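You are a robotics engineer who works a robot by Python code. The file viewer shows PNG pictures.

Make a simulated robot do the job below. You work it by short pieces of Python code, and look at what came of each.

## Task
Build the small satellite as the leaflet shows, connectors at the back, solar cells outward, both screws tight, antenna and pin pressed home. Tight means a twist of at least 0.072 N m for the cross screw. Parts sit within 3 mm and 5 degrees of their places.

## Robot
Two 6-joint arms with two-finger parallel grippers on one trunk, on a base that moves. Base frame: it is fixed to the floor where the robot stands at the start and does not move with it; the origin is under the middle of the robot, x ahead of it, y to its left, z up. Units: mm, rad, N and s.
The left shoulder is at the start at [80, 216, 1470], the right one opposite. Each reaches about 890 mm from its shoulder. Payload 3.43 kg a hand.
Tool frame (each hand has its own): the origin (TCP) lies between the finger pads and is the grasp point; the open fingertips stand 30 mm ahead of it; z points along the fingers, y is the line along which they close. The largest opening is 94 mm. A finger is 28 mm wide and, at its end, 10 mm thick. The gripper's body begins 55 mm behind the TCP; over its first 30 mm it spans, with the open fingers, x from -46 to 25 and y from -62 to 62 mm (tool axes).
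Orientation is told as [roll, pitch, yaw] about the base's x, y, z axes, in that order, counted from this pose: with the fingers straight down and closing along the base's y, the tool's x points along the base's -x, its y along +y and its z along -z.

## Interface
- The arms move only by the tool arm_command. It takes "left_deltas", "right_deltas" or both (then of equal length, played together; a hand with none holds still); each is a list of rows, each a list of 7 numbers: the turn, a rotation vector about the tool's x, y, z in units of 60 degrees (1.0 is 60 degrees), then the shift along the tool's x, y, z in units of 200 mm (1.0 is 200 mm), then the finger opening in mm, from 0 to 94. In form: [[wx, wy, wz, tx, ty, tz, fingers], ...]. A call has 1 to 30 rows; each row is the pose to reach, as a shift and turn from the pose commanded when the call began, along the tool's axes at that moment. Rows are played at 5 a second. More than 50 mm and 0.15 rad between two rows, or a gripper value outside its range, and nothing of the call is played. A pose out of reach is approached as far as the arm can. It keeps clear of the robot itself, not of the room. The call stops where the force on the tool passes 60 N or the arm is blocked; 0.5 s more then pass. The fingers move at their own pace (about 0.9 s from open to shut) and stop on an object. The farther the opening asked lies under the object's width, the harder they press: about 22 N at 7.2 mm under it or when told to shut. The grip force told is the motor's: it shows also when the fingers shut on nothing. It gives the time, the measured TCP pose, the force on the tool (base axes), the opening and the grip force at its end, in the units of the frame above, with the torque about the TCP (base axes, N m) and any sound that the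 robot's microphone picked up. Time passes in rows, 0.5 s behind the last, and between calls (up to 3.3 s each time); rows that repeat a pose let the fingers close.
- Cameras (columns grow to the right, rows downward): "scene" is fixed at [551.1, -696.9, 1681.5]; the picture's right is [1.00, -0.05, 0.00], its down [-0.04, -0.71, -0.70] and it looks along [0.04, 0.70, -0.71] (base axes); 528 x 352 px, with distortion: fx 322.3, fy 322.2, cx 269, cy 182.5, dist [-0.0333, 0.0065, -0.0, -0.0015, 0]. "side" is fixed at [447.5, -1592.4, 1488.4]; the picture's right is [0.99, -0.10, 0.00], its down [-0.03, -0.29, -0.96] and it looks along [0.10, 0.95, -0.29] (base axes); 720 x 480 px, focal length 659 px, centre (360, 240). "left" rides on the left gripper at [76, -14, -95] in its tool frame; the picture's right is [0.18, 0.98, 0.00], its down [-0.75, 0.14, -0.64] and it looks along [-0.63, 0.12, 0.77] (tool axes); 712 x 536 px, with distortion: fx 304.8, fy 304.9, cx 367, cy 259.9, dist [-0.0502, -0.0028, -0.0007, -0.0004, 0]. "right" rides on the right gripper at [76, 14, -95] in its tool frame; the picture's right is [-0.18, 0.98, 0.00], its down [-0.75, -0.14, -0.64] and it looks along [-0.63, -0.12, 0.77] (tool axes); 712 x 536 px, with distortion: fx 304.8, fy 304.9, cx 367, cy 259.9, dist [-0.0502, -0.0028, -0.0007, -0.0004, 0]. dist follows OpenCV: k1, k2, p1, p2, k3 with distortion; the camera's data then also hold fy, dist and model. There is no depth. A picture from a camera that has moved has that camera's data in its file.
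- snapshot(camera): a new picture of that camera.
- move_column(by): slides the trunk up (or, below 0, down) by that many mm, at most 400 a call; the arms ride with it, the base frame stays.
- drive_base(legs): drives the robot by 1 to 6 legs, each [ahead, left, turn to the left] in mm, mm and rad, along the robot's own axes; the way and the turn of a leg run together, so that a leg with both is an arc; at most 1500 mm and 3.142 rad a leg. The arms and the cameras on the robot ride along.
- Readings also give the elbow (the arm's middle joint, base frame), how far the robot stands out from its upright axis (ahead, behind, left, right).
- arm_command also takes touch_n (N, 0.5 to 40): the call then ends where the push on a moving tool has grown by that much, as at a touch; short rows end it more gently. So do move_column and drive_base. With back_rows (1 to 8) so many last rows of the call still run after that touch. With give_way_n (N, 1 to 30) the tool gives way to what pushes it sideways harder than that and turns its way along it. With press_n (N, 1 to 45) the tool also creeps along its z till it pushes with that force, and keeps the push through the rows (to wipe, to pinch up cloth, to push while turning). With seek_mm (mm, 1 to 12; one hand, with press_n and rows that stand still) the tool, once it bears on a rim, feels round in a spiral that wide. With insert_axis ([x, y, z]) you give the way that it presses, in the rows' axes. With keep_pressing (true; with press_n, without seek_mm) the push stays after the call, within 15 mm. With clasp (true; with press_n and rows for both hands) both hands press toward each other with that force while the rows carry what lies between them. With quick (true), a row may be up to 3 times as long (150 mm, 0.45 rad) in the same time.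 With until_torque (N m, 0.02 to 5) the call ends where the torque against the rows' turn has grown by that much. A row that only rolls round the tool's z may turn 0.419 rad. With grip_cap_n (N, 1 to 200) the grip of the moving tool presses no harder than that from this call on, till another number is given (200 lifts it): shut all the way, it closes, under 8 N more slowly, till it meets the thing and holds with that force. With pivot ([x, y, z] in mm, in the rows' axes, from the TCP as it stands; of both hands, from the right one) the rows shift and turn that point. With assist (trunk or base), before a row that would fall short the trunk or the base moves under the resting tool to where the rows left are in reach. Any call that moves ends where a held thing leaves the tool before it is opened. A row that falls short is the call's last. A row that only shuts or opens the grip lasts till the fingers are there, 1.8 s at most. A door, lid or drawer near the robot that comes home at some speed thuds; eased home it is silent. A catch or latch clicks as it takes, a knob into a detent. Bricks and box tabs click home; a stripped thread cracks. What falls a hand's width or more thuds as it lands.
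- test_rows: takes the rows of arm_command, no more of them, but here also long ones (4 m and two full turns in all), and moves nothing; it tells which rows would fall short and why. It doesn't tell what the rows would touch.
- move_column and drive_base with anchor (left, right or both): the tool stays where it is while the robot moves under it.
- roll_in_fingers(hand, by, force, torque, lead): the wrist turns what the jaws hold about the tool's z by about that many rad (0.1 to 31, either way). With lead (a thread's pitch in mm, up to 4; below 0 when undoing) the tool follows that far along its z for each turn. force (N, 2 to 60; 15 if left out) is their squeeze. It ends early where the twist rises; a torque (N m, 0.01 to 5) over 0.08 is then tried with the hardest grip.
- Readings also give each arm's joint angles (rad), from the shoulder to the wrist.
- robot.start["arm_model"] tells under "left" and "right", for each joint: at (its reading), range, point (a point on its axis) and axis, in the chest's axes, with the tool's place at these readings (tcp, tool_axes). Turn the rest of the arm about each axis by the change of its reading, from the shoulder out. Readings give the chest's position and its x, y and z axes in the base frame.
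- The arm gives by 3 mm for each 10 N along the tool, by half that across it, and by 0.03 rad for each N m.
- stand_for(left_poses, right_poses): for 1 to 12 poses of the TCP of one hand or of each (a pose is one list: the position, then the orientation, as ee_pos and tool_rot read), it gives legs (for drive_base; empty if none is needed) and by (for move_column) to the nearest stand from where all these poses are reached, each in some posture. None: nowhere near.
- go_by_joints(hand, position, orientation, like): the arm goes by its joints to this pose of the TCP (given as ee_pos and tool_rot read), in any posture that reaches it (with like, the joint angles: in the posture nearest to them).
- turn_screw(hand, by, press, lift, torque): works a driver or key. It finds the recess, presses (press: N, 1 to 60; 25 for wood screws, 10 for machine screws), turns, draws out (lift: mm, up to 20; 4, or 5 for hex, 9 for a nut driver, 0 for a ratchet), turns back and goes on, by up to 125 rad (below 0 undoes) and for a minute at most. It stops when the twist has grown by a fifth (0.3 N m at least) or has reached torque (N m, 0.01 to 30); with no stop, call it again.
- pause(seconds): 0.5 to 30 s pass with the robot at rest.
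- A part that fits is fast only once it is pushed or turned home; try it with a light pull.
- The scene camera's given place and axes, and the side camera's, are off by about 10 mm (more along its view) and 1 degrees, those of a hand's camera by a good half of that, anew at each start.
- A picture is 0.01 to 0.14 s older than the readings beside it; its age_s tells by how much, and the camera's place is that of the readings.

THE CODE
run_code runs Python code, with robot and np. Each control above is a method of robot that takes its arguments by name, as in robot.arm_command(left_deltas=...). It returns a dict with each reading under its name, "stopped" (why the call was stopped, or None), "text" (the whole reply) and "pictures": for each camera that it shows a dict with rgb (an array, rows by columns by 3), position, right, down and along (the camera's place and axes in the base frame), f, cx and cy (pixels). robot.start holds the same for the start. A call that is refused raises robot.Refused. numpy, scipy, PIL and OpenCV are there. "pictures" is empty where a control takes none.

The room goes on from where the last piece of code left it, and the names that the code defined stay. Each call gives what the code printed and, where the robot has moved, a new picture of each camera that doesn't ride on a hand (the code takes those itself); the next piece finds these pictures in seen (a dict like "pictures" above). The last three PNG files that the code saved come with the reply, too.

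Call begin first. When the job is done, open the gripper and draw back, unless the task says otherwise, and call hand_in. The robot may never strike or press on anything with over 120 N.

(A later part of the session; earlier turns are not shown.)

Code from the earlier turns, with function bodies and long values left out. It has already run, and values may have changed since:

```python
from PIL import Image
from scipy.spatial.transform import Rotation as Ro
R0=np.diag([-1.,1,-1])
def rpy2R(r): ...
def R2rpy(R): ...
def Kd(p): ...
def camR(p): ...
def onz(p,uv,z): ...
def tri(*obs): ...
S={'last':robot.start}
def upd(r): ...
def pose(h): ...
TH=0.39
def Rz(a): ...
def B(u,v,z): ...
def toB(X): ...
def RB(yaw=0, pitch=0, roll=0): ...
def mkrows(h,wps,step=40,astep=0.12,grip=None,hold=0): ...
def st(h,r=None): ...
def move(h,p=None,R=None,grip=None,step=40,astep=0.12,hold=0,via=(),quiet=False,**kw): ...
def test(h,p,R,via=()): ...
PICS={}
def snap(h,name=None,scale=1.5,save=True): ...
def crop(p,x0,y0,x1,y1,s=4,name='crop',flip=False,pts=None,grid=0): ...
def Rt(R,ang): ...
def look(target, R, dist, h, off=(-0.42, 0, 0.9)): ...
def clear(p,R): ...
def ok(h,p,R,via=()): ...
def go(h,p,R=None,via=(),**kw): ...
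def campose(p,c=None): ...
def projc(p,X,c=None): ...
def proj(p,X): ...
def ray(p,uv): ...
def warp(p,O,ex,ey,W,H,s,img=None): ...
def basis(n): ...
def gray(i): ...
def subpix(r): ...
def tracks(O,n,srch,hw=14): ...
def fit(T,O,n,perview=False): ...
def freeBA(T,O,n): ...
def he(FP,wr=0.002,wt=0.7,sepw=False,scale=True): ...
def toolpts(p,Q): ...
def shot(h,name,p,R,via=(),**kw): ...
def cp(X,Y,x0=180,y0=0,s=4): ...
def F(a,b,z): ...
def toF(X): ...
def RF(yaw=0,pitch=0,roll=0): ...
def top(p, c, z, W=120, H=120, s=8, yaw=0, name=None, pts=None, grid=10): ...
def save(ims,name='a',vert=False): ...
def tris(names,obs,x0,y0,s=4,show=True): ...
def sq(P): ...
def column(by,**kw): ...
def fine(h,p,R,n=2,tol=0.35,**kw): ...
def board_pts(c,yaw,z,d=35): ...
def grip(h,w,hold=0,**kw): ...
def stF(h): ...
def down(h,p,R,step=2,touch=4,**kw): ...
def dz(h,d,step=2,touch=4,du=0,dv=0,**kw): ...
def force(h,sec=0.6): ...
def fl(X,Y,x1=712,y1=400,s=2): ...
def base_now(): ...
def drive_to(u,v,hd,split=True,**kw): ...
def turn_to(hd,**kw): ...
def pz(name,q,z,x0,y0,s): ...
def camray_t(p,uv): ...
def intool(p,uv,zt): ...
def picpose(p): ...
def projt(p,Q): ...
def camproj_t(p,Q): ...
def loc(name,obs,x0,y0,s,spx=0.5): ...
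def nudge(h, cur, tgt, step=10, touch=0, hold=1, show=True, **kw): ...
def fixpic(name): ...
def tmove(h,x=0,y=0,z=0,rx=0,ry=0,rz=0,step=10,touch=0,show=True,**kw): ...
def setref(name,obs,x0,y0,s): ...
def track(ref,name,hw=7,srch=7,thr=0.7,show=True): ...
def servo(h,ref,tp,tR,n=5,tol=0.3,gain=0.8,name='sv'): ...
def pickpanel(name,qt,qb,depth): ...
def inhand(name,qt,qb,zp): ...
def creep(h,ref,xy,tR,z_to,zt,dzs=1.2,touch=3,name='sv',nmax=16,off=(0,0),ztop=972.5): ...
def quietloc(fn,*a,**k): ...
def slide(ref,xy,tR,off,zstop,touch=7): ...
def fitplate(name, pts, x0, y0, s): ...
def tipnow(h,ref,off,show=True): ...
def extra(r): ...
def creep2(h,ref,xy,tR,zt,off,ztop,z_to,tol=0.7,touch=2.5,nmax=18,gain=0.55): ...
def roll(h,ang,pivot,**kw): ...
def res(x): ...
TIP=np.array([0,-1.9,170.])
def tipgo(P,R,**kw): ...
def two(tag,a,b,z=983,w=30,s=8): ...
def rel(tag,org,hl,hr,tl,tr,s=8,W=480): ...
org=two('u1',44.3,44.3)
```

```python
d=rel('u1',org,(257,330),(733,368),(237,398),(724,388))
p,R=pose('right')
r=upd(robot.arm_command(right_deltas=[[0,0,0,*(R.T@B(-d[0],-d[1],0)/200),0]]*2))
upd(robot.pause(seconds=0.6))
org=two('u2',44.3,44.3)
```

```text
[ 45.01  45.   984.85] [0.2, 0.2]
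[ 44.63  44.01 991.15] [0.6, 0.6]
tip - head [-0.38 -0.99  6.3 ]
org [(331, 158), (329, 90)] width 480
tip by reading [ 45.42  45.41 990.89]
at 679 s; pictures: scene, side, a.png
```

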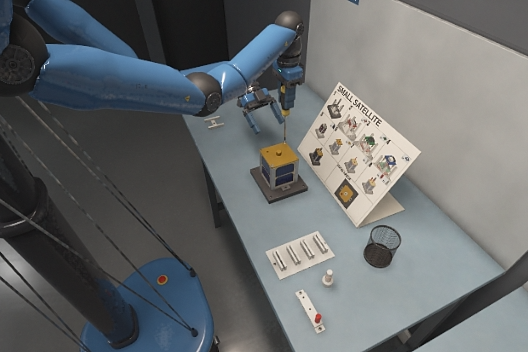

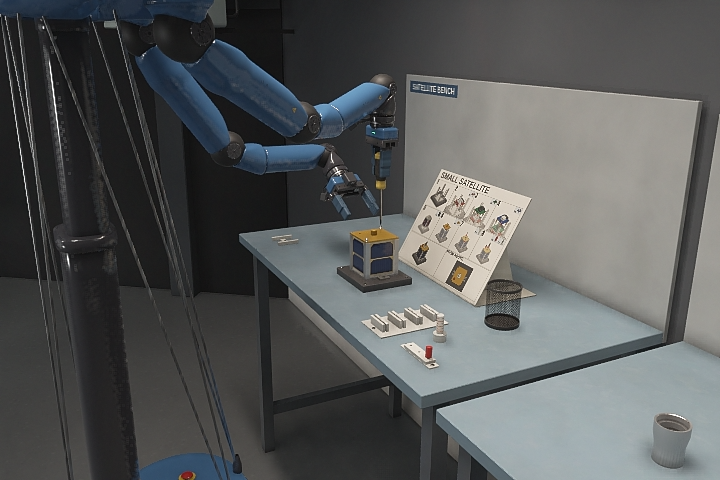

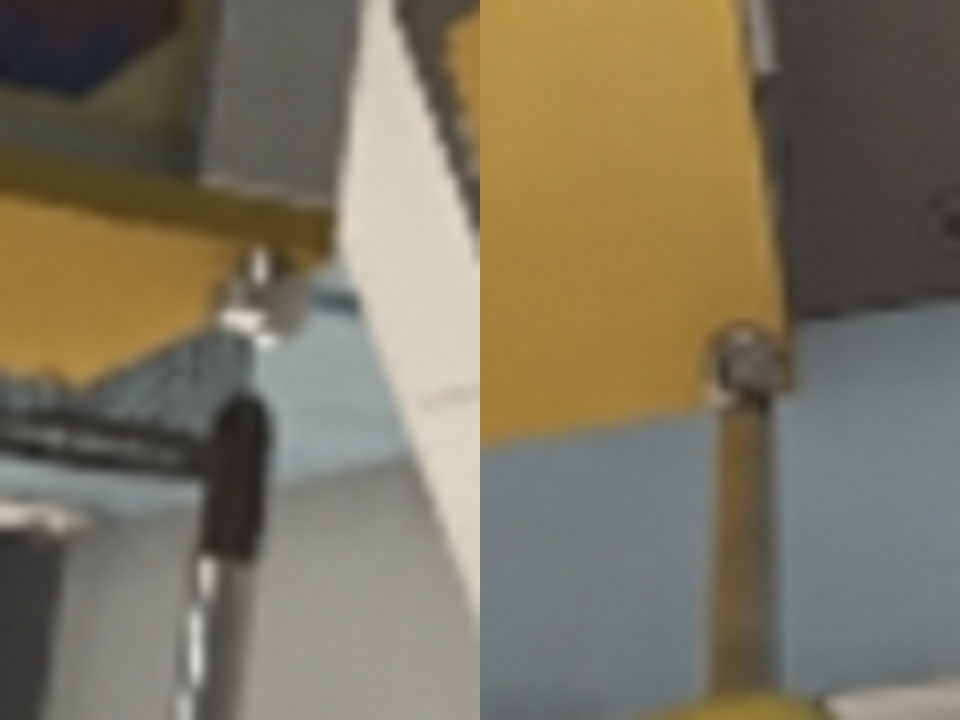

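```python
r=upd(robot.turn_screw(hand='right',by=12,press=10,lift=4,torque=0.13)); extra(r); stF('right')
upd(robot.pause(seconds=0.5))
org=two('u3',44.3,44.3)
```

```text
['turned: 11.973']
   frame: [  45.7    44.34 1151.1 ] rpy=[  0.52  -0.29 -93.69] F=[-0.79  0.43 -2.5 ] T=[ 0.1  -0.01  0.  ] w=30.4 
org [(331, 158), (331, 96)] width 480
tip by reading [ 45.29  45.02 981.29]
at 740 s; pictures: scene, side, a.png
```

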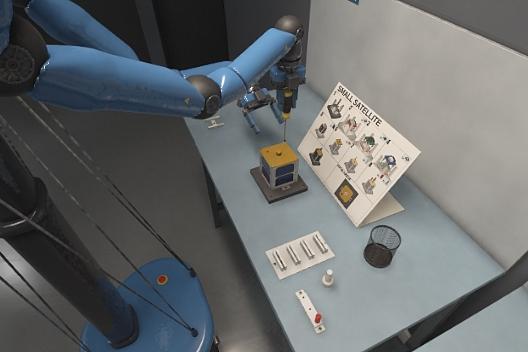

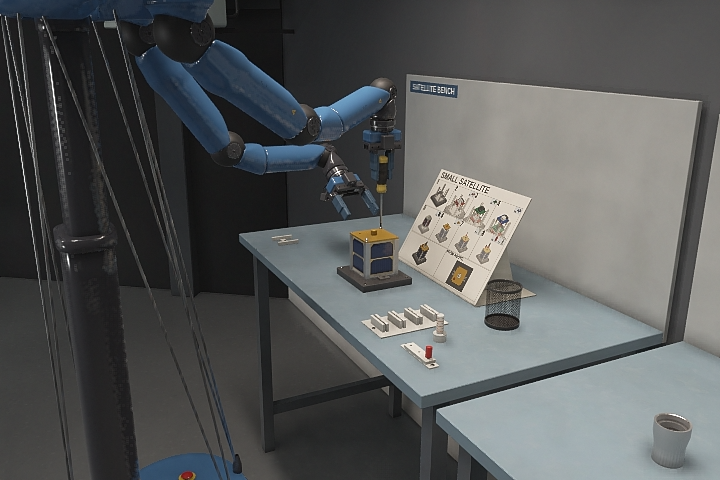

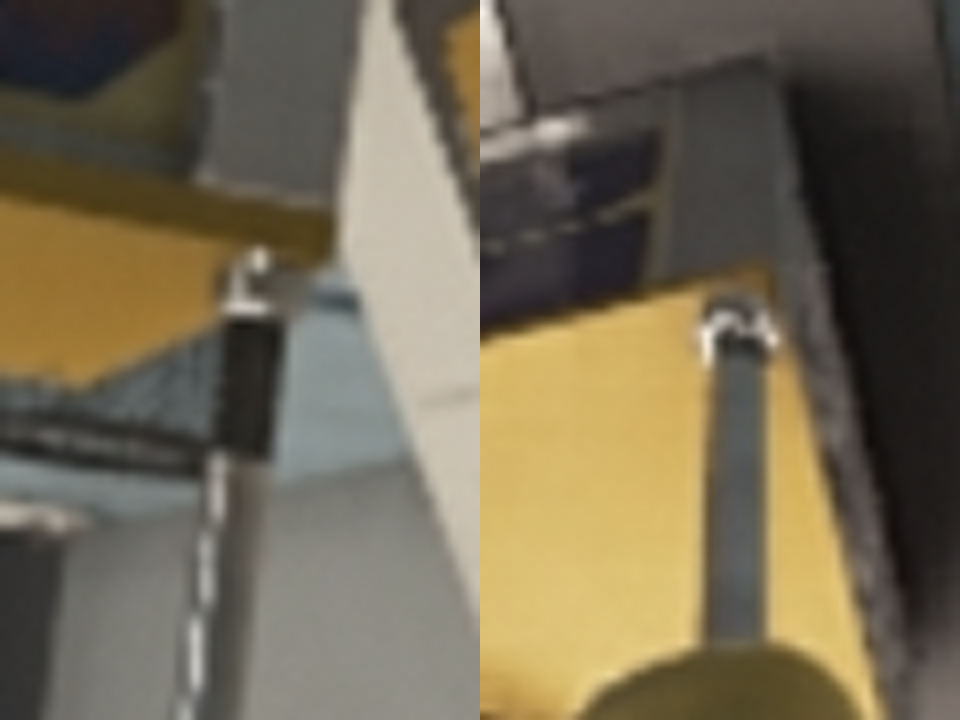

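```python
r=upd(robot.turn_screw(hand='right',by=40,press=10,lift=4,torque=0.13)); extra(r); stF('right'); print(r['stopped'])
upd(robot.pause(seconds=0.5))
org=two('u4',44.3,44.3)
```

```text
['turned: 9.652', 'stopped: the twist has grown']
   frame: [  46.27   45.83 1149.8 ] rpy=[ 0.46  0.23 82.04] F=[-1.85  0.22  2.3 ] T=[0.01 0.18 0.02] w=30.4 STOP
the twist has grown
org [(331, 158), (334, 93)] width 480
tip by reading [ 46.79  46.52 979.79]
at 777 s; pictures: scene, side, a.png
```

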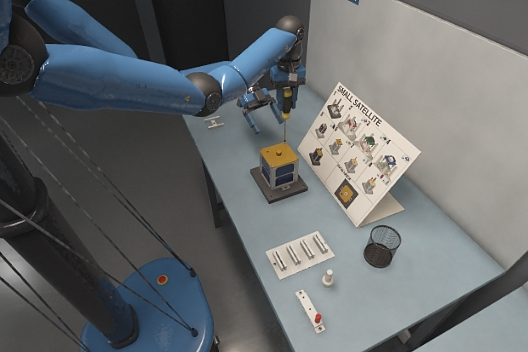

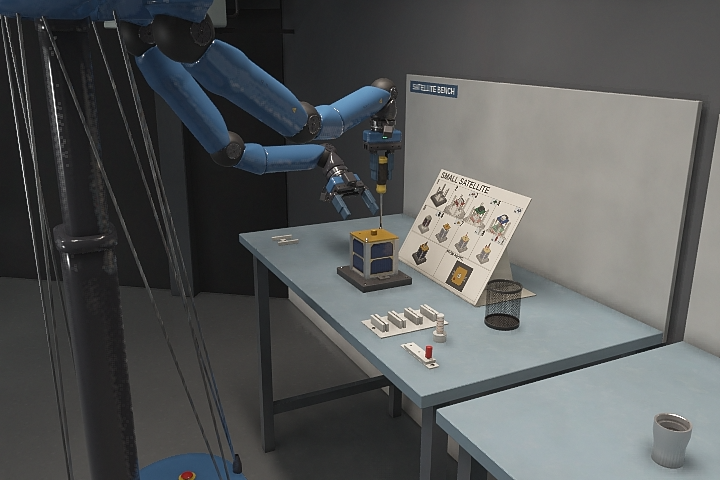

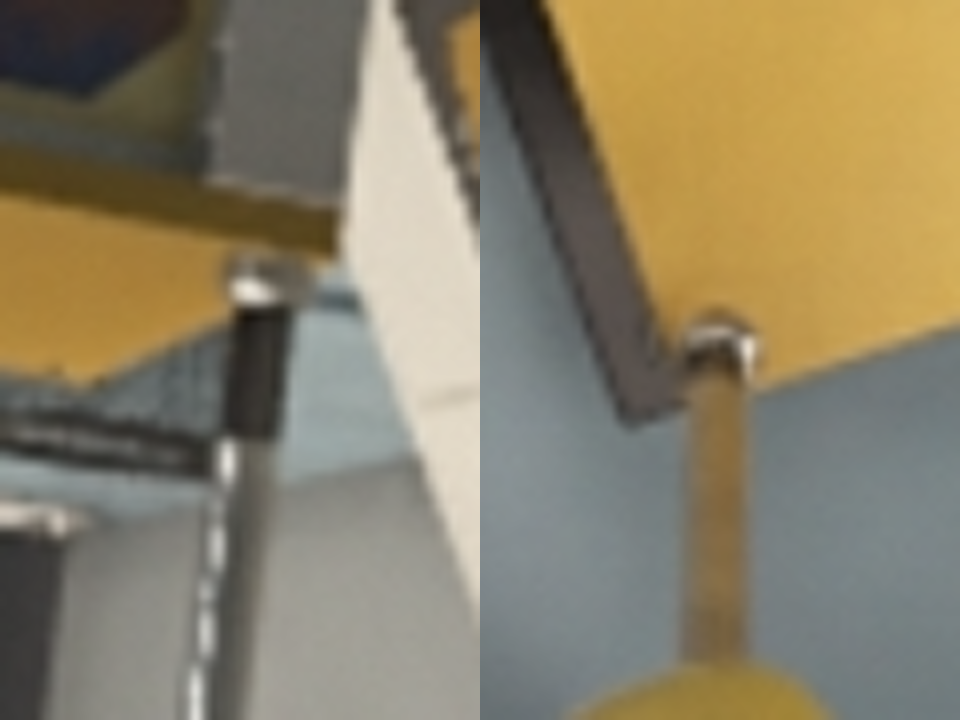

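```python
def meanft(h,n=4):
    Fs=[];Ts=[]
    for i in range(n):
        r=upd(robot.pause(seconds=0.5)); Fs.append(r[h+'_ft_force']); Ts.append(r[h+'_wrist_torque'])
    R=pose(h)[1]; Fm=np.mean(Fs,0); Tm=np.mean(Ts,0)
    Tt=Tm-np.cross(R@TIP/1000,Fm)
    return toB(Fm),toB(Tt),np.std(np.array(Ts)[:,2])
def twist(deg):
    r=upd(robot.arm_command(right_deltas=[[0,0,deg/60,0,0,0,0]],pivot=[float(x) for x in TIP])); 
    s=[l for l in r['text'].split('\n') if 'sound' in l or 'hear' in l]
    if s: print(s)
    return r
def yawof(h='right'):
    return Ro.from_matrix(Rz(-TH)@pose(h)[1]@R0.T).as_euler('xyz',degrees=True)[2]
print(meanft('right'))
r=upd(robot.arm_command(right_deltas=[[0,0,0,0,0,1/200,0],[0,0,0,0,0,2/200,0]]))
print(meanft('right'),yawof())
for i in range(8):
    twist(1.5); f,t,sd=meanft('right',3); print(round(yawof(),2),f,np.round(t[2],3),round(sd,3))
    if t[2]>0.095: break
```

```text
(array([-1.04,  0.02,  0.6 ]), array([ 0.05, -0.07, -0.01]), np.float64(0.020615528128088305))
(array([-0.87,  0.38,  4.9 ]), array([-0.03,  0.06, -0.02]), np.float64(0.0082915619758885)) 80.78704911344606
79.41 [-1.23  0.61  6.47] 0.012 0.005
77.92 [-0.62  0.51  5.17] 0.005 0.005
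76.43 [-0.17  0.72  5.33] 0.008 0.008
75.0 [-0.48 -0.2   5.03] 0.017 0.017
73.57 [-0.24  0.64  4.07] 0.042 0.021
72.08 [ 0.23 -0.13  4.67] 0.047 0.045
70.53 [-0.7 -0.4  6.4] 0.014 0.037
68.98 [-0.31  0.38  4.93] 0.013 0.031
at 798 s; pictures: scene, side
```

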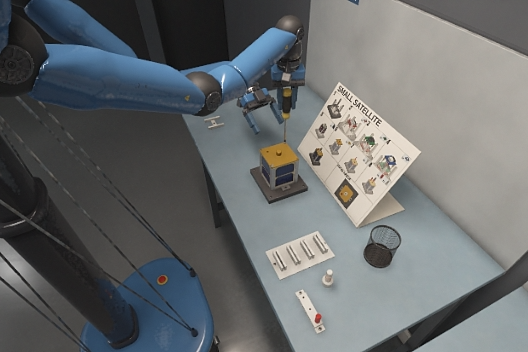

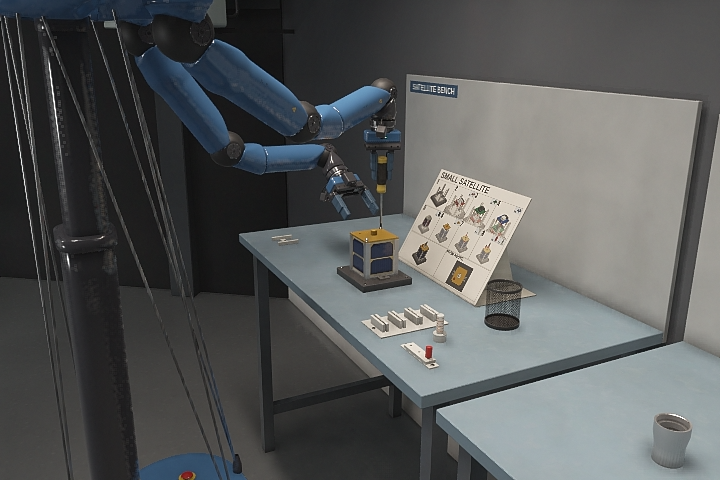

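```python
r=upd(robot.arm_command(right_deltas=[[0,0,0,0,0,1.4/200,0]]))
for i in range(14):
    twist(2); f,t,sd=meanft('right',3); print(round(yawof(),2),f,round(float(t[2]),3),round(sd,3), np.round(toF(pose('right')[0])[2],1))
    if t[2]>0.095: break
org=two('u5',44.3,44.3)
```

```text
67.09 [0.13 0.05 6.5 ] 0.05 0.029 1150.0
65.15 [-0.29 -0.1   7.5 ] 0.07 0.036 1150.0
63.03 [-0.55 -0.82  5.6 ] 0.054 0.012 1149.9
61.08 [-0.61 -0.18  5.73] 0.07 0.024 1149.9
59.19 [ 0.03 -0.01  5.73] 0.057 0.021 1150.5
57.01 [-0.49 -0.23  6.27] 0.047 0.033 1149.8
55.06 [ 0.2  -0.48  5.73] 0.051 0.014 1150.1
53.06 [-0.5  -0.87  5.63] 0.054 0.012 1150.4
51.11 [ 0.65 -1.13  6.  ] 0.047 0.026 1149.9
49.27 [ 0.45 -1.27  7.2 ] 0.051 0.008 1149.4
47.21 [ 0.77 -1.18  7.63] 0.064 0.005 1150.7
44.81 [-0.07 -0.62  6.37] 0.041 0.008 1150.4
43.09 [0.71 0.14 7.2 ] 0.042 0.009 1149.9
41.08 [ 0.36 -0.98  6.63] 0.031 0.014 1149.6
org [(332, 159), (333, 89)] width 480
tip by reading [ 49.76  44.72 979.61]
at 827 s; pictures: scene, side, a.png
```

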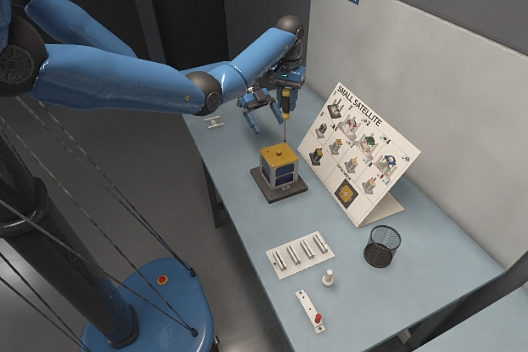

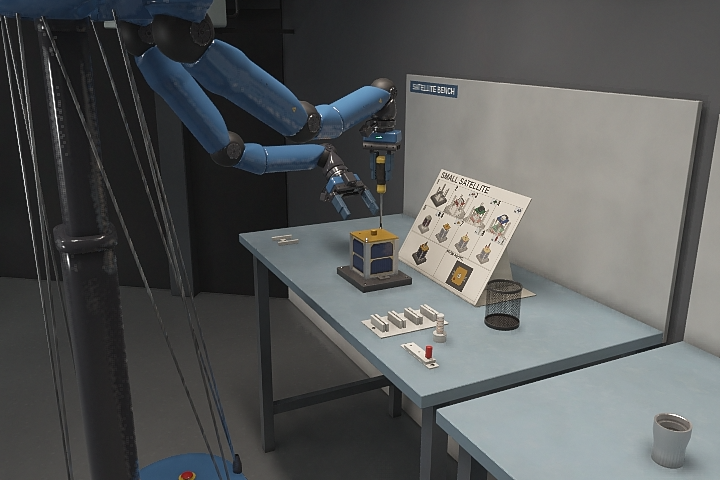

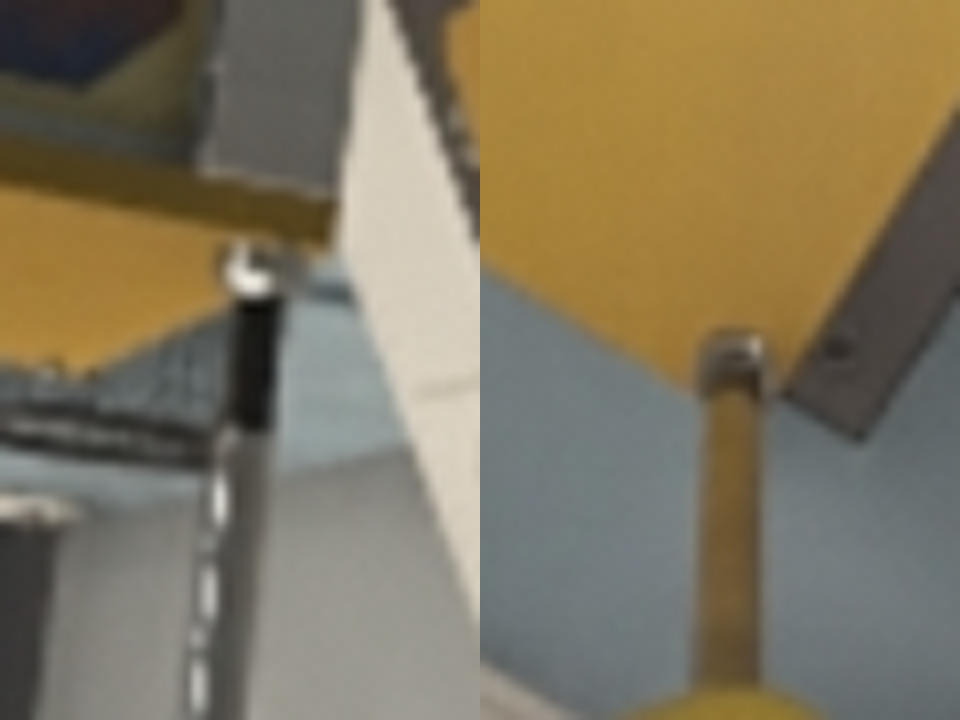

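```python
print(r['text'])
ims=[]
for n in ('u2l','u3l','u4l','u5l'):
    crop(n,350,180,378,222,11,'a',flip=True); ims.append(np.array(Image.open('a.png')))
Image.fromarray(np.hstack(ims)).save('a.png')
```

```text
t: 797.9
left_ee_pos: [605.9, 255.2, 1025.6]
left_tool_rot: [-0.005, -0.899, -1.002]
left_ft_force: [0.2, 0.6, -0.4]
left_wrist_torque: [-0.03, -0.01, 0.0]
left_grip_width: 93.6
left_grasp_force: 0.1
left_joint angles: [0.115, 0.494, 0.0, 1.038, 0.901, -1.503, -1.56]
left_elbow: [243.6, 238.8, 1201.6]
right_ee_pos: [667.1, 182.8, 1150.0]
right_tool_rot: [0.002, -0.004, 1.595]
right_ft_force: [-1.2, -0.1, 7.0]
right_wrist_torque: [0.02, 0.09, 0.03]
right_grip_width: 30.4
right_grasp_force: 21.7
right_joint angles: [-0.398, 0.894, 0.0, 0.951, 0.005, -1.843, -0.806]
right_elbow: [444.6, -41.6, 1303.8]
right joints allow a turn about the tool's z of: [3.665, -2.094]
trunk travel left (down, up): [-834.0, 6.0]
robot x, y, heading: [72.3, -89.7, 0.389]
stands out: [706.0, 387.0, 379.0, 353.0]
chest position: [71.4, -89.9, 1502.9]
chest axes: [[0.9249, 0.3802, 0.0005], [-0.3802, 0.9249, -0.0001], [-0.0005, -0.0001, 1.0]]
at 827 s; pictures: a.png
```

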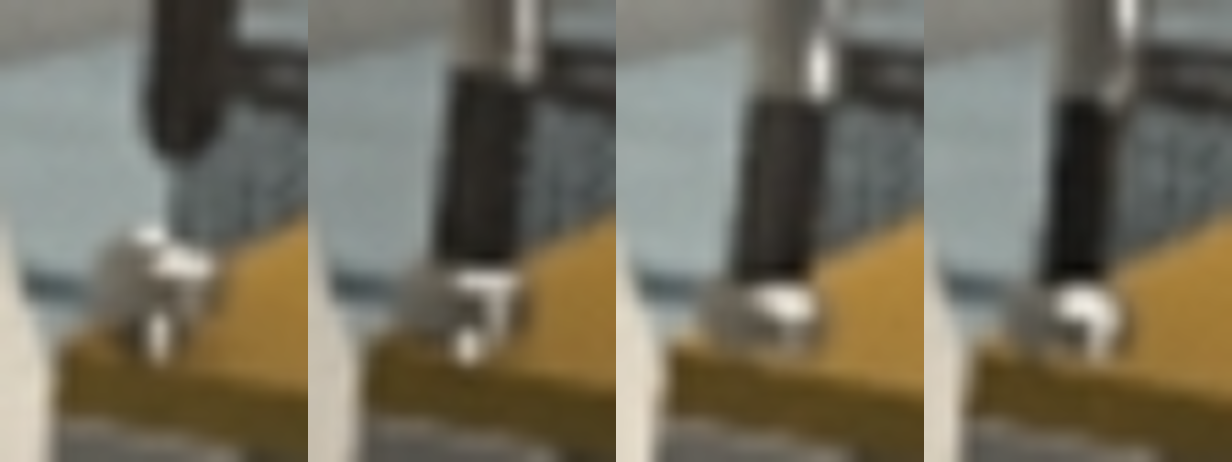

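```python
Rv=RB(-78,70); Pv=F(44.3,44.3,1022)-Rz(TH+np.radians(-78))@[32,0,0]
print(toB(Pv))
go('left',Pv+B(-6,30,5),Rv,step=15,astep=0.08)
move('left',Pv,Rv,step=8,touch_n=3)
upd(robot.pause(seconds=0.6))
def close(tag,a=44.3,b=44.3,z=980,w=28,s=14,name='a'):
    snap('left',tag,save=False); q=proj(PICS[tag],F(a,b,z))[0]; x0,y0=int(q[0])-w,int(q[1])-w
    crop(tag,x0,y0,x0+2*w,y0+2*w+14,s,name,flip=True); return x0,y0
print(close('v0')); crop('v0',0,0,712,536,1.4,'b',flip=True)
```

```text
[ 676.6   -54.88 1022.  ]
left t=828.1 B=[ 671.39  -24.28 1027.3 ] roll/pitch/yaw=[  0.63  70.19 -78.84] F=[0.  0.  0.4] T=[-0.02 -0.04 -0.02] w=93.6 gf=0.0 stop=None
    ["left joints allow a turn about the tool's z of: [1.222, -4.712]"]
left t=830.0 B=[ 677.13  -55.29 1021.5 ] roll/pitch/yaw=[ -0.63  70.02 -77.69] F=[ 0.37 -0.15 -0.2 ] T=[-0.04 -0.02 -0.02] w=93.6 gf=0.1 stop=None
    ["left joints allow a turn about the tool's z of: [1.047, -4.712]"]
(336, 119)
at 831 s; pictures: scene, side, a.png, b.png
```

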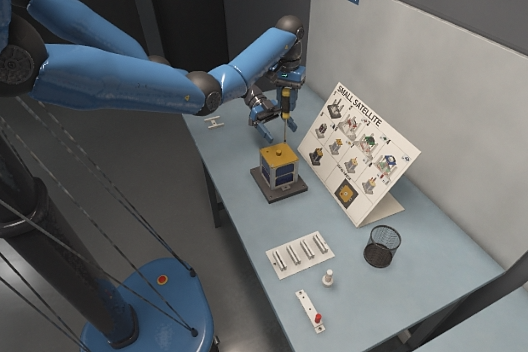

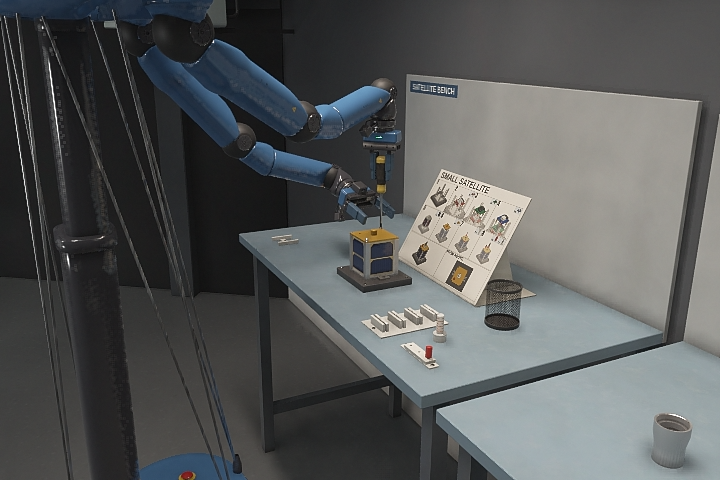

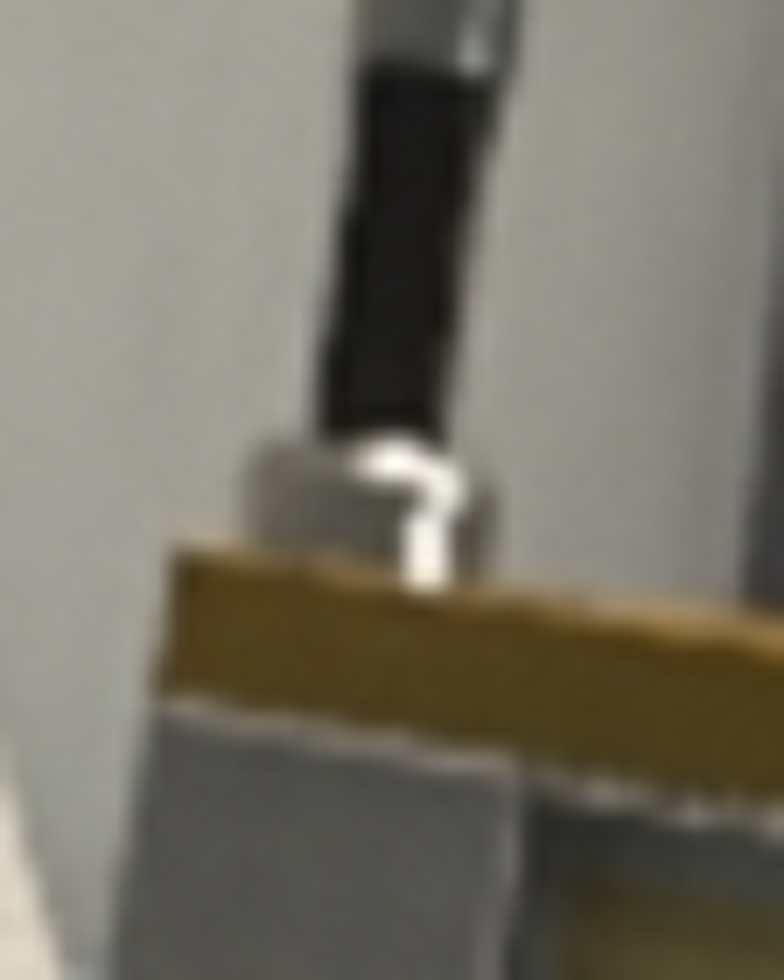

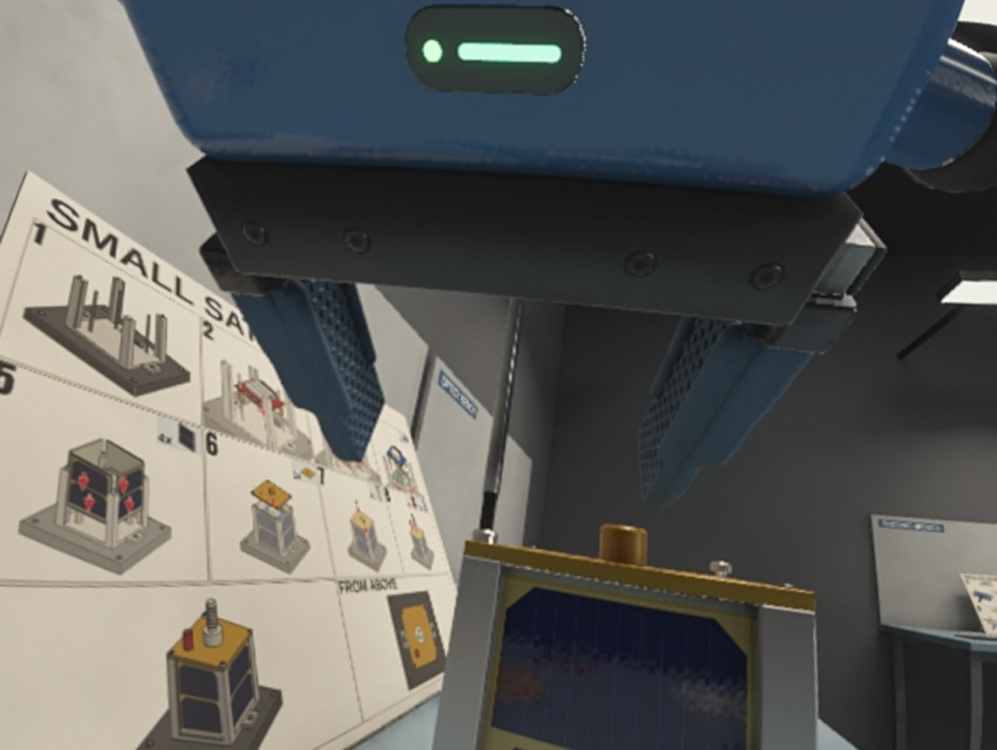

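```python
def sounds(r): 
    s=[l for l in r['text'].split('\n') if l and not l.startswith(('t:','left','right','trunk travel','robot x','stands out','chest'))]
    if s: print('   ',s)
def twist(deg):
    r=upd(robot.arm_command(right_deltas=[[0,0,deg/60,0,0,0,0]],pivot=[float(x) for x in TIP])); sounds(r); return r
r=upd(robot.arm_command(right_deltas=[[0,0,0,0,0,1.5/200,0],[0,0,0,0,0,3/200,0]])); sounds(r)
f,t,sd=meanft('right',3); print(round(yawof(),2),f,round(float(t[2]),3))
names=['v0']; close('v1'); names.append('v1')
for i in range(6):
    twist(2.5); f,t,sd=meanft('right',4); print(round(yawof(),2),f,round(float(t[2]),3),round(sd,3), np.round(toF(pose('right')[0])[2],1))
    if i in(2,5) or t[2]>0.1: close('v%d'%(i+2)); names.append('v%d'%(i+2))
    if t[2]>0.1: break
ims=[]
for n in names:
    crop(n,352,132,382,190,10,'a',flip=True); ims.append(np.array(Image.open('a.png')))
Image.fromarray(np.hstack(ims)).save('a.png')
```

```text
41.08 [-0.29 -1.14 10.53] 0.055
38.45 [ 0.45 -0.75 11.07] 0.073 0.019 1149.6
36.21 [ 0.14 -1.03 10.67] 0.078 0.022 1149.7
33.75 [-0.28 -1.26 10.7 ] 0.111 0.019 1150.6
at 840 s; pictures: scene, side, a.png
```

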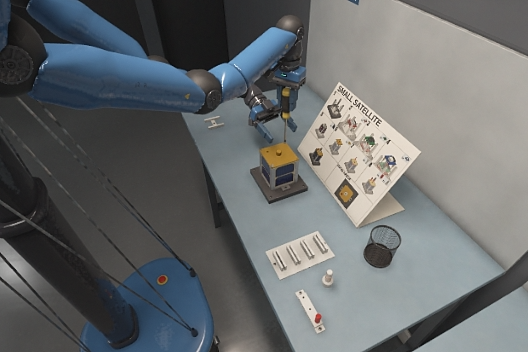

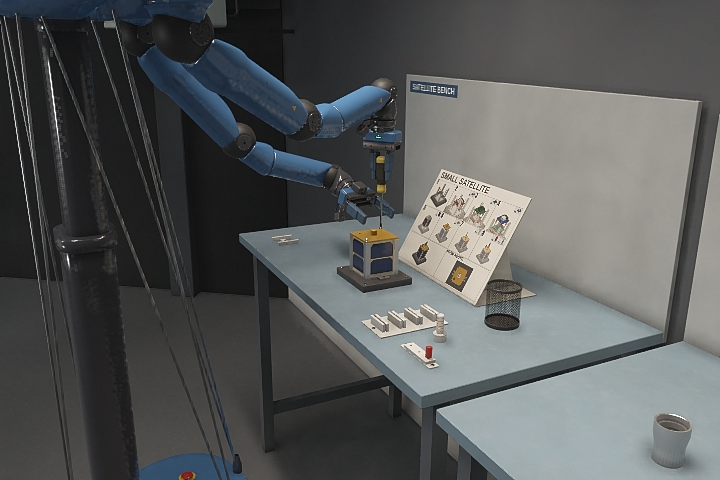

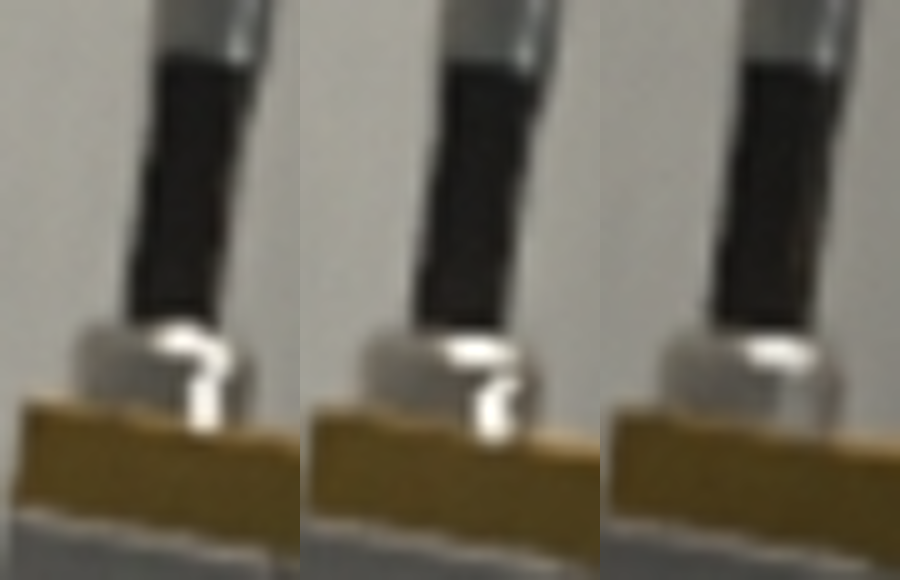

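```python
f,t,sd=meanft('right',8); print(round(yawof(),2),f,round(float(t[2]),3),round(sd,3))
for i in range(5):
    twist(2); f,t,sd=meanft('right',6); print(round(yawof(),2),f,round(float(t[2]),3),round(sd,3), np.round(toF(pose('right')[0])[2],1))
    if t[2]>0.125: break
close('v9'); ims=[]
for n in names[-1:]+['v9']:
    crop(n,352,132,382,190,10,'a',flip=True); ims.append(np.array(Image.open('a.png')))
Image.fromarray(np.hstack(ims)).save('a.png')
```

```text
33.75 [ 0.44 -1.29 10.54] 0.095 0.04
31.51 [ 0.32 -1.14 13.08] 0.082 0.023 1148.1
29.56 [ 0.11 -1.04 11.45] 0.087 0.014 1148.1
27.62 [ 0.09 -1.59 10.72] 0.09 0.046 1148.9
25.44 [ 0.38 -1.44 12.22] 0.129 0.016 1149.9
at 859 s; pictures: scene, side, a.png
```

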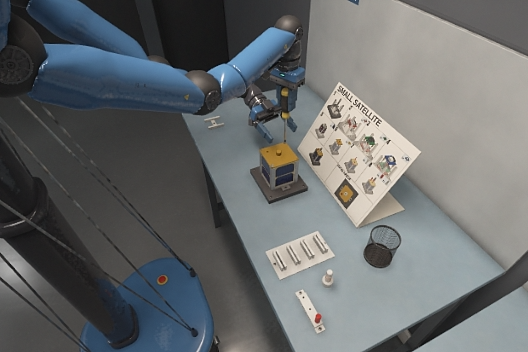

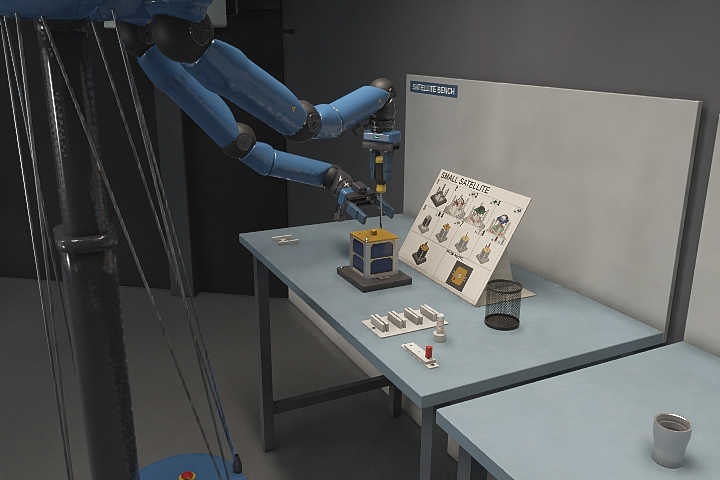

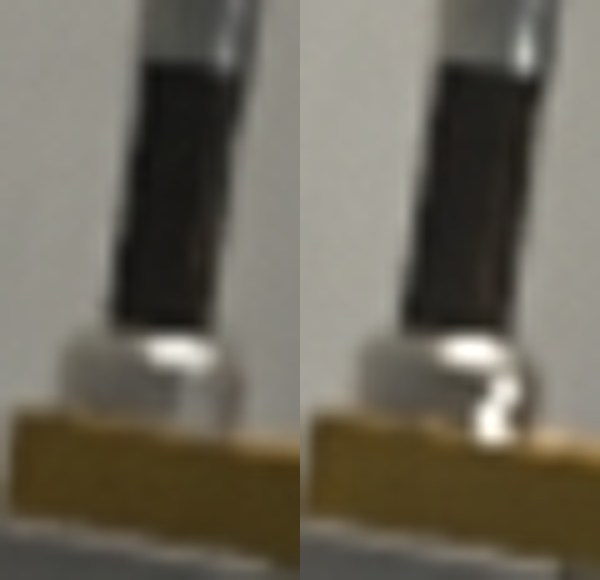

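```python
f,t,sd=meanft('right',10); print('hold',round(yawof(),2),f,round(float(t[2]),3),round(sd,3))
r=upd(robot.arm_command(right_deltas=[[0,0,0,0,0,-1.5/200,0],[0,0,0,0,0,-3/200,0]])); sounds(r)
f,t,sd=meanft('right',8); print('eased',round(yawof(),2),f,round(float(t[2]),3),round(sd,3))
names=[]; close('w0'); names.append('w0')
for i in range(3):
    twist(3); f,t,sd=meanft('right',8); print(round(yawof(),2),f,round(float(t[2]),3),round(sd,3), np.round(toF(pose('right')[0])[2],1))
    close('w%d'%(i+1)); names.append('w%d'%(i+1))
    if t[2]>0.13: break
ims=[]
for n in names:
    crop(n,352,132,382,190,10,'a',flip=True); ims.append(np.array(Image.open('a.png')))
Image.fromarray(np.hstack(ims)).save('a.png')
```

```text
hold 25.44 [ 0.32 -1.32 12.53] 0.1 0.025
eased 25.61 [ 0.08 -0.4   7.35] 0.057 0.017
22.4 [-0.25 -0.57  7.5 ] 0.071 0.05 1150.1
19.6 [-0.32 -0.56  7.69] 0.066 0.039 1150.2
16.67 [-0.09 -1.02  7.46] 0.102 0.038 1149.3
at 883 s; pictures: scene, side, a.png
```

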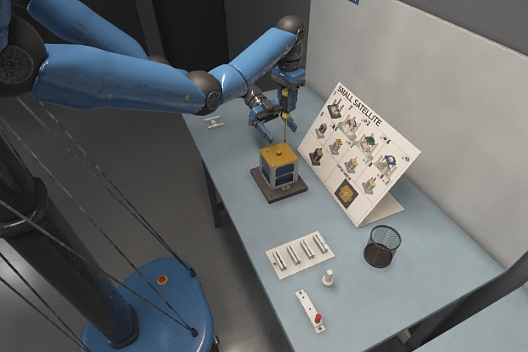

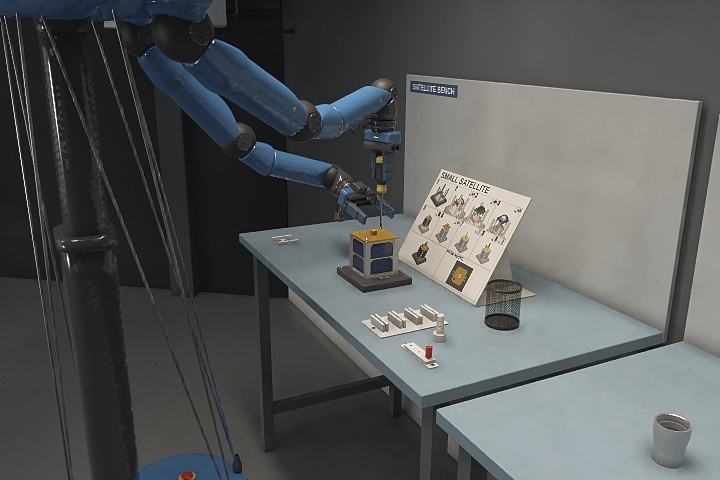

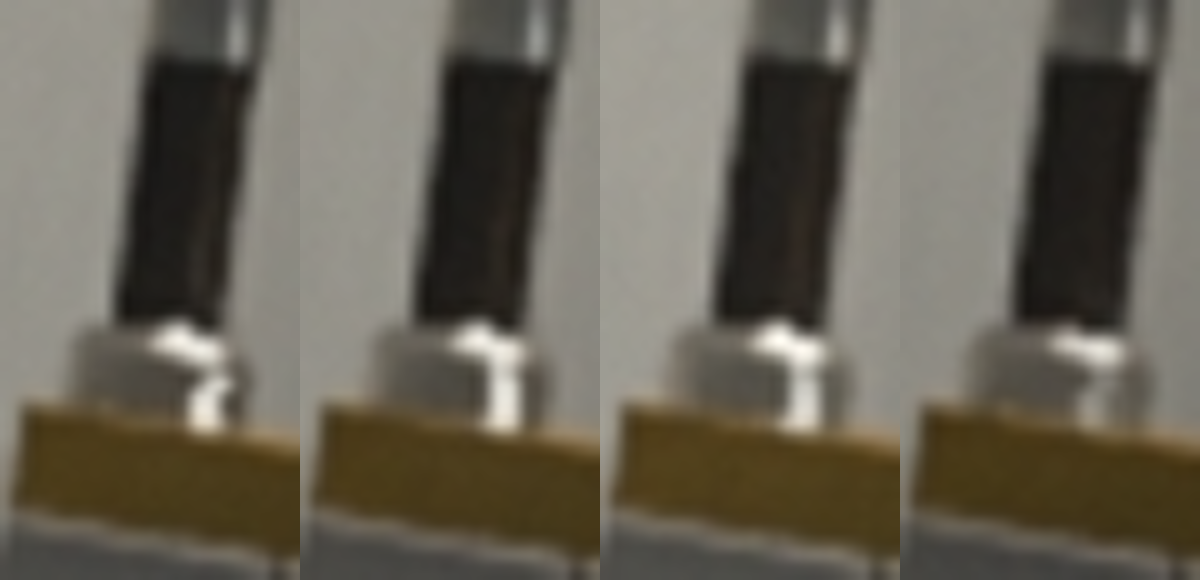

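```python
import datetime; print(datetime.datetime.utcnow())
r=upd(robot.arm_command(right_deltas=[[0,0,0,0,0,1.5/200,0]])); sounds(r)
f,t,sd=meanft('right',10); print('pressed',round(yawof(),2),f,round(float(t[2]),3),round(sd,3))
names=[]
for i in range(6):
    twist(5); f,t,sd=meanft('right',10); print(round(yawof(),2),f,round(float(t[2]),3),round(sd,3), np.round(toF(pose('right')[0])[2],1))
    close('x%d'%i); names.append('x%d'%i)
    if t[2]>0.125: break
ims=[]
for n in names:
    crop(n,352,132,382,190,7,'a',flip=True); ims.append(np.array(Image.open('a.png')))
Image.fromarray(np.hstack(ims)).save('a.png'); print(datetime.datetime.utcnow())
```

```text
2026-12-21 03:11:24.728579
pressed 16.73 [ 0.24 -0.82  9.23] 0.066 0.037
11.34 [ 0.13 -0.84  9.37] 0.084 0.033 1149.0
6.42 [-0.73 -1.23  9.31] 0.074 0.045 1148.5
1.32 [-0.22 -1.19  9.32] 0.068 0.025 1149.2
-3.5 [-0.46 -1.18  9.55] 0.08 0.04 1149.1
-8.48 [-0.61 -0.55  9.37] 0.08 0.057 1149.0
-13.41 [-0.68 -0.65  9.12] 0.088 0.047 1149.1
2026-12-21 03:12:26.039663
at 923 s; pictures: scene, side, a.png
```

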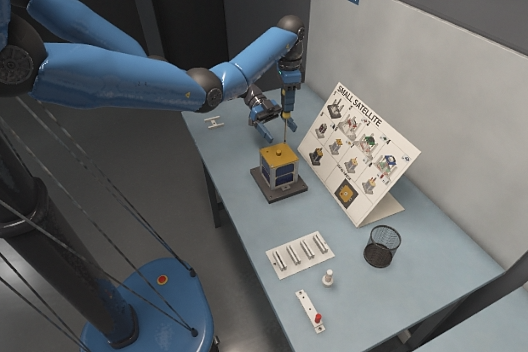

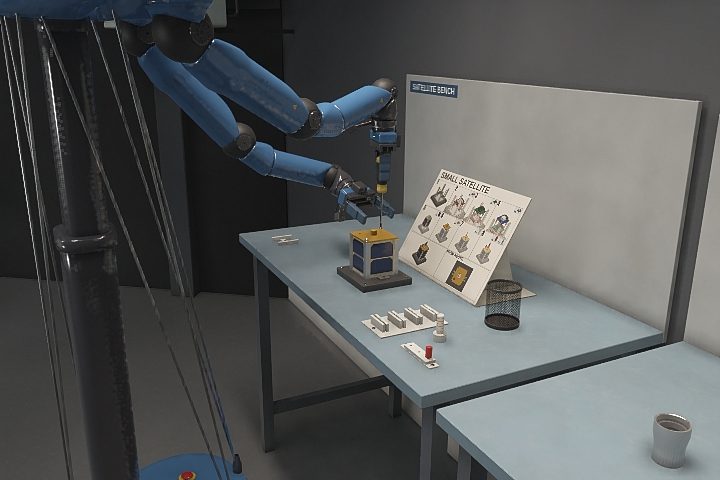

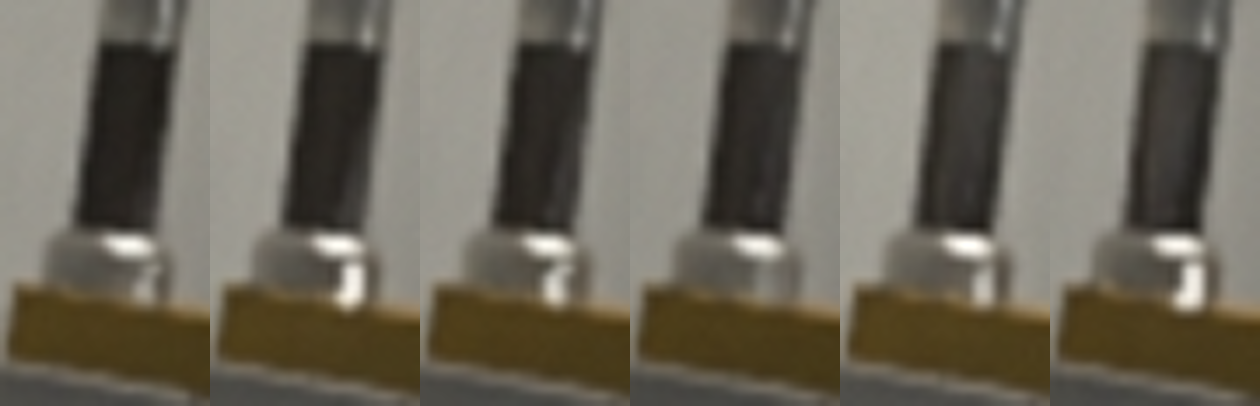

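```python
print({k:v for k,v in S['last'].items() if not k.startswith(('left_','right_','chest')) and k not in('text','pictures')})
def probe(th,deg=2.0,back=1.0,n=4):
    r=upd(robot.arm_command(right_deltas=[[0,0,-back/60,0,0,0,0]],pivot=[float(x) for x in TIP])); sounds(r)
    f0,t0,_=meanft('right',3); y0=yawof()
    rows=[[0,0,(back+deg)*(i+1)/n/60,0,0,0,0] for i in range(n)]
    r=upd(robot.arm_command(right_deltas=rows,pivot=[float(x) for x in TIP],until_torque=th))
    print('th',th,'T0',round(float(t0[2]),3),'turned',round(y0-yawof(),2),'stopped:',r['stopped'],'T end',r['right_wrist_torque'][2],'F',f0); sounds(r)
    return r['stopped']
probe(0.10)
```

```text
{'stopped': None, 't': 923.2, 'trunk travel left (down, up)': [-834.0, 6.0], 'robot x, y, heading': [72.3, -89.7, 0.389], 'stands out': [707.0, 387.0, 379.0, 353.0], 'arm_model': {'left': {'at': [-0.18413, 0.05463, 0.0, 1.9347, 0.0, -1.98933, 0.18413], 'range': [[-1.8675, 1.8675], [-1.15192, 2.16421], [0.0, 0.0], [0.03491, 2.56563], [-2.86234, 2.86234], [-2.00713, 2.00713], [-3.00197, 3.00197]], 'point': [[79.7, 215.6, 102.1], [79.7, 215.6, 0.2], [85.6, 214.5, -108.3], [135.6, 205.2, -359.6], [241.7, 185.5, -352.1], [435.6, 149.4, -264.3], [435.6, 149.4, -334.3]], 'axis': [[-0.0002, 0.0, 1.0], [-0.1831, -0.9831, 0.0], [0.0, 0.0, 0.0], [-0.1831, -0.9831, 0.0], [-0.8982, 0.1673, -0.4066], [-0.183, -0.9831, -0.0001], [-0.0002, 0.0, 1.0]], 'slides': [False, False, False, False, False, False, False], 'tcp': [435.7, 149.4, -469.3], 'tool_axes': [[-1.0, 0.0, -0.0002], [0.0, 1.0, 0.0], [0.0002, 0.0, -1.0]]}, 'right': {'at': [-0.18989, 0.05672, 0.0, 1.9319, 0.00017, -1.98863, 0.19059], 'range': [[-1.8675, 1.8675], [-1.15192, 2.16421], [0.0, 0.0], [0.03491, 2.56563], [-2.86234, 2.86234], [-2.00713, 2.00713], [-3.00197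, 3.00197]], 'point': [[79.7, -215.6, 102.1], [79.7, -215.6, 0.2], [85.8, -214.5, -108.3], [136.3, -204.8, -359.5], [242.2, -184.4, -352.1], [436.0, -147.2, -264.4], [436.1, -147.2, -334.4]], 'axis': [[0.0002, 0.0, -1.0], [0.1887, -0.982, 0.0], [0.0, 0.0, 0.0], [0.1887, -0.982, 0.0], [0.8974, 0.1725, 0.4061], [0.1888, -0.982, -0.0001], [0.0003, 0.0002, -1.0]], 'slides': [False, False, False, False, False, False, False], 'tcp': [436.1, -147.1, -469.4], 'tool_axes': [[-1.0, 0.0006, -0.0003], [0.0006, 1.0, 0.0002], [0.0003, 0.0002, -1.0]]}}, 'left hand out of reach, approached as far as the arm can': 'row 1 (row 1: joint 5 at its end (1 is at the shoulder); short by 28.0 mm and 0.0 rad)', "left joints allow a turn about the tool's z of": [1.047, -4.712], 'right hand out of reach, approached as far as the arm can': 'row 1 (row 1: joint 5 at its end (1 is at the shoulder); short by 28.0 mm and 0.0 rad)', "right joints allow a turn about the tool's z of": [2.269, -3.491], 'stopped in row 8 (left hand)': "the force on the tool changed by as much as was asked; the commanded pose now lies on the row's line, as far along as the tool got", 'stopped in row 10 (left hand)': "the force on the tool changed by as much as was asked; the commanded pose now lies on the row's line, as far along as the tool got", 'stopped in row 11 (left hand)': "the force on the tool changed by as much as was asked; the commanded pose now lies on the row's line, as far along as the tool got", 'stopped in row 15 (left hand)': "the force on the tool changed by as much as was asked; the commanded pose now lies on the row's line, as far along as the tool got", 'stopped in row 12 (right hand)': "the force on the tool changed by as much as was asked; the commanded pose now lies on the row's line, as far along as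 the tool got", 'stopped in row 14 (right hand)': "the force on the tool changed by as much as was asked; the commanded pose now lies on the row's line, as far along as the tool got", 'stopped in row 7 (left hand)': "the force on the tool changed by as much as was asked; the commanded pose now lies on the row's line, as far along as the tool got", 'stopped in row 9 (right hand)': "the force on the tool changed by as much as was asked; the commanded pose now lies on the row's line, as far along as the tool got", 'stopped in row 10 (right hand)': "the force on the tool changed by as much as was asked; the commanded pose now lies on the row's line, as far along as the tool got", 'fingers rolled': 6.999, 'strokes': 4, 'stopped in row 4 (right hand)': "the force on the tool changed by as much as was asked; the commanded pose now lies on the row's line, as far along as the tool got", 'stopped in row 8 (right hand)': "the force on the tool changed by as much as was asked; the commanded pose now lies on the row's line, as far along as the tool got", 'stopped in row 5 (right hand)': "the force on the tool changed by as much as was asked; the commanded pose now lies on the row's line, as far along as the tool got", 'turned': 9.652}
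th 0.1 T0 0.066 turned 0.8 stopped: stopped in row 3 (right hand): the torque grew by the amount asked; the commanded pose is now the measured one T end 0.05 F [ 0.05 -0.67  8.97]
    ['stopped in row 3 (right hand): the torque grew by the amount asked; the commanded pose is now the measured one']
at 926 s; pictures: scene, side
```

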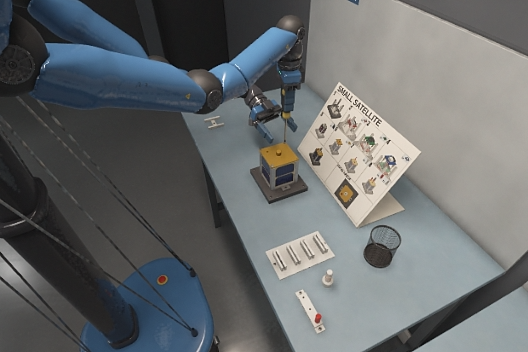

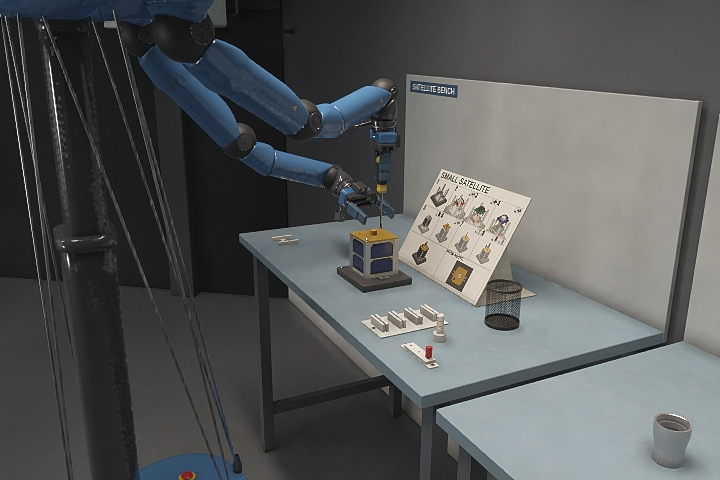

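```python
for i in range(5):
    twist(-2); f,t,sd=meanft('right',8); print(round(yawof(),2),f,round(float(t[2]),3),round(sd,3), np.round(toF(pose('right')[0])[2],1))
    if t[2]<-0.03: break
    if i in (1,4): close('y%d'%i)
ims=[]
for n in ['x5']+[k for k in ('y1','y4') if k in PICS]:
    crop(n,352,132,382,190,10,'a',flip=True); ims.append(np.array(Image.open('a.png')))
Image.fromarray(np.hstack(ims)).save('a.png')
```

```text
-11.0 [-0.52  0.35  0.74] -0.002 0.019 1149.4
-9.11 [-0.38  0.13  1.1 ] -0.005 0.028 1150.0
-6.99 [-0.7  -0.56  1.05] -0.003 0.016 1149.0
-5.1 [-0.03 -0.33  0.85] -0.018 0.01 1148.8
-2.98 [-0.17  0.37  1.1 ] -0.008 0.015 1148.8
at 949 s; pictures: scene, side, a.png
```

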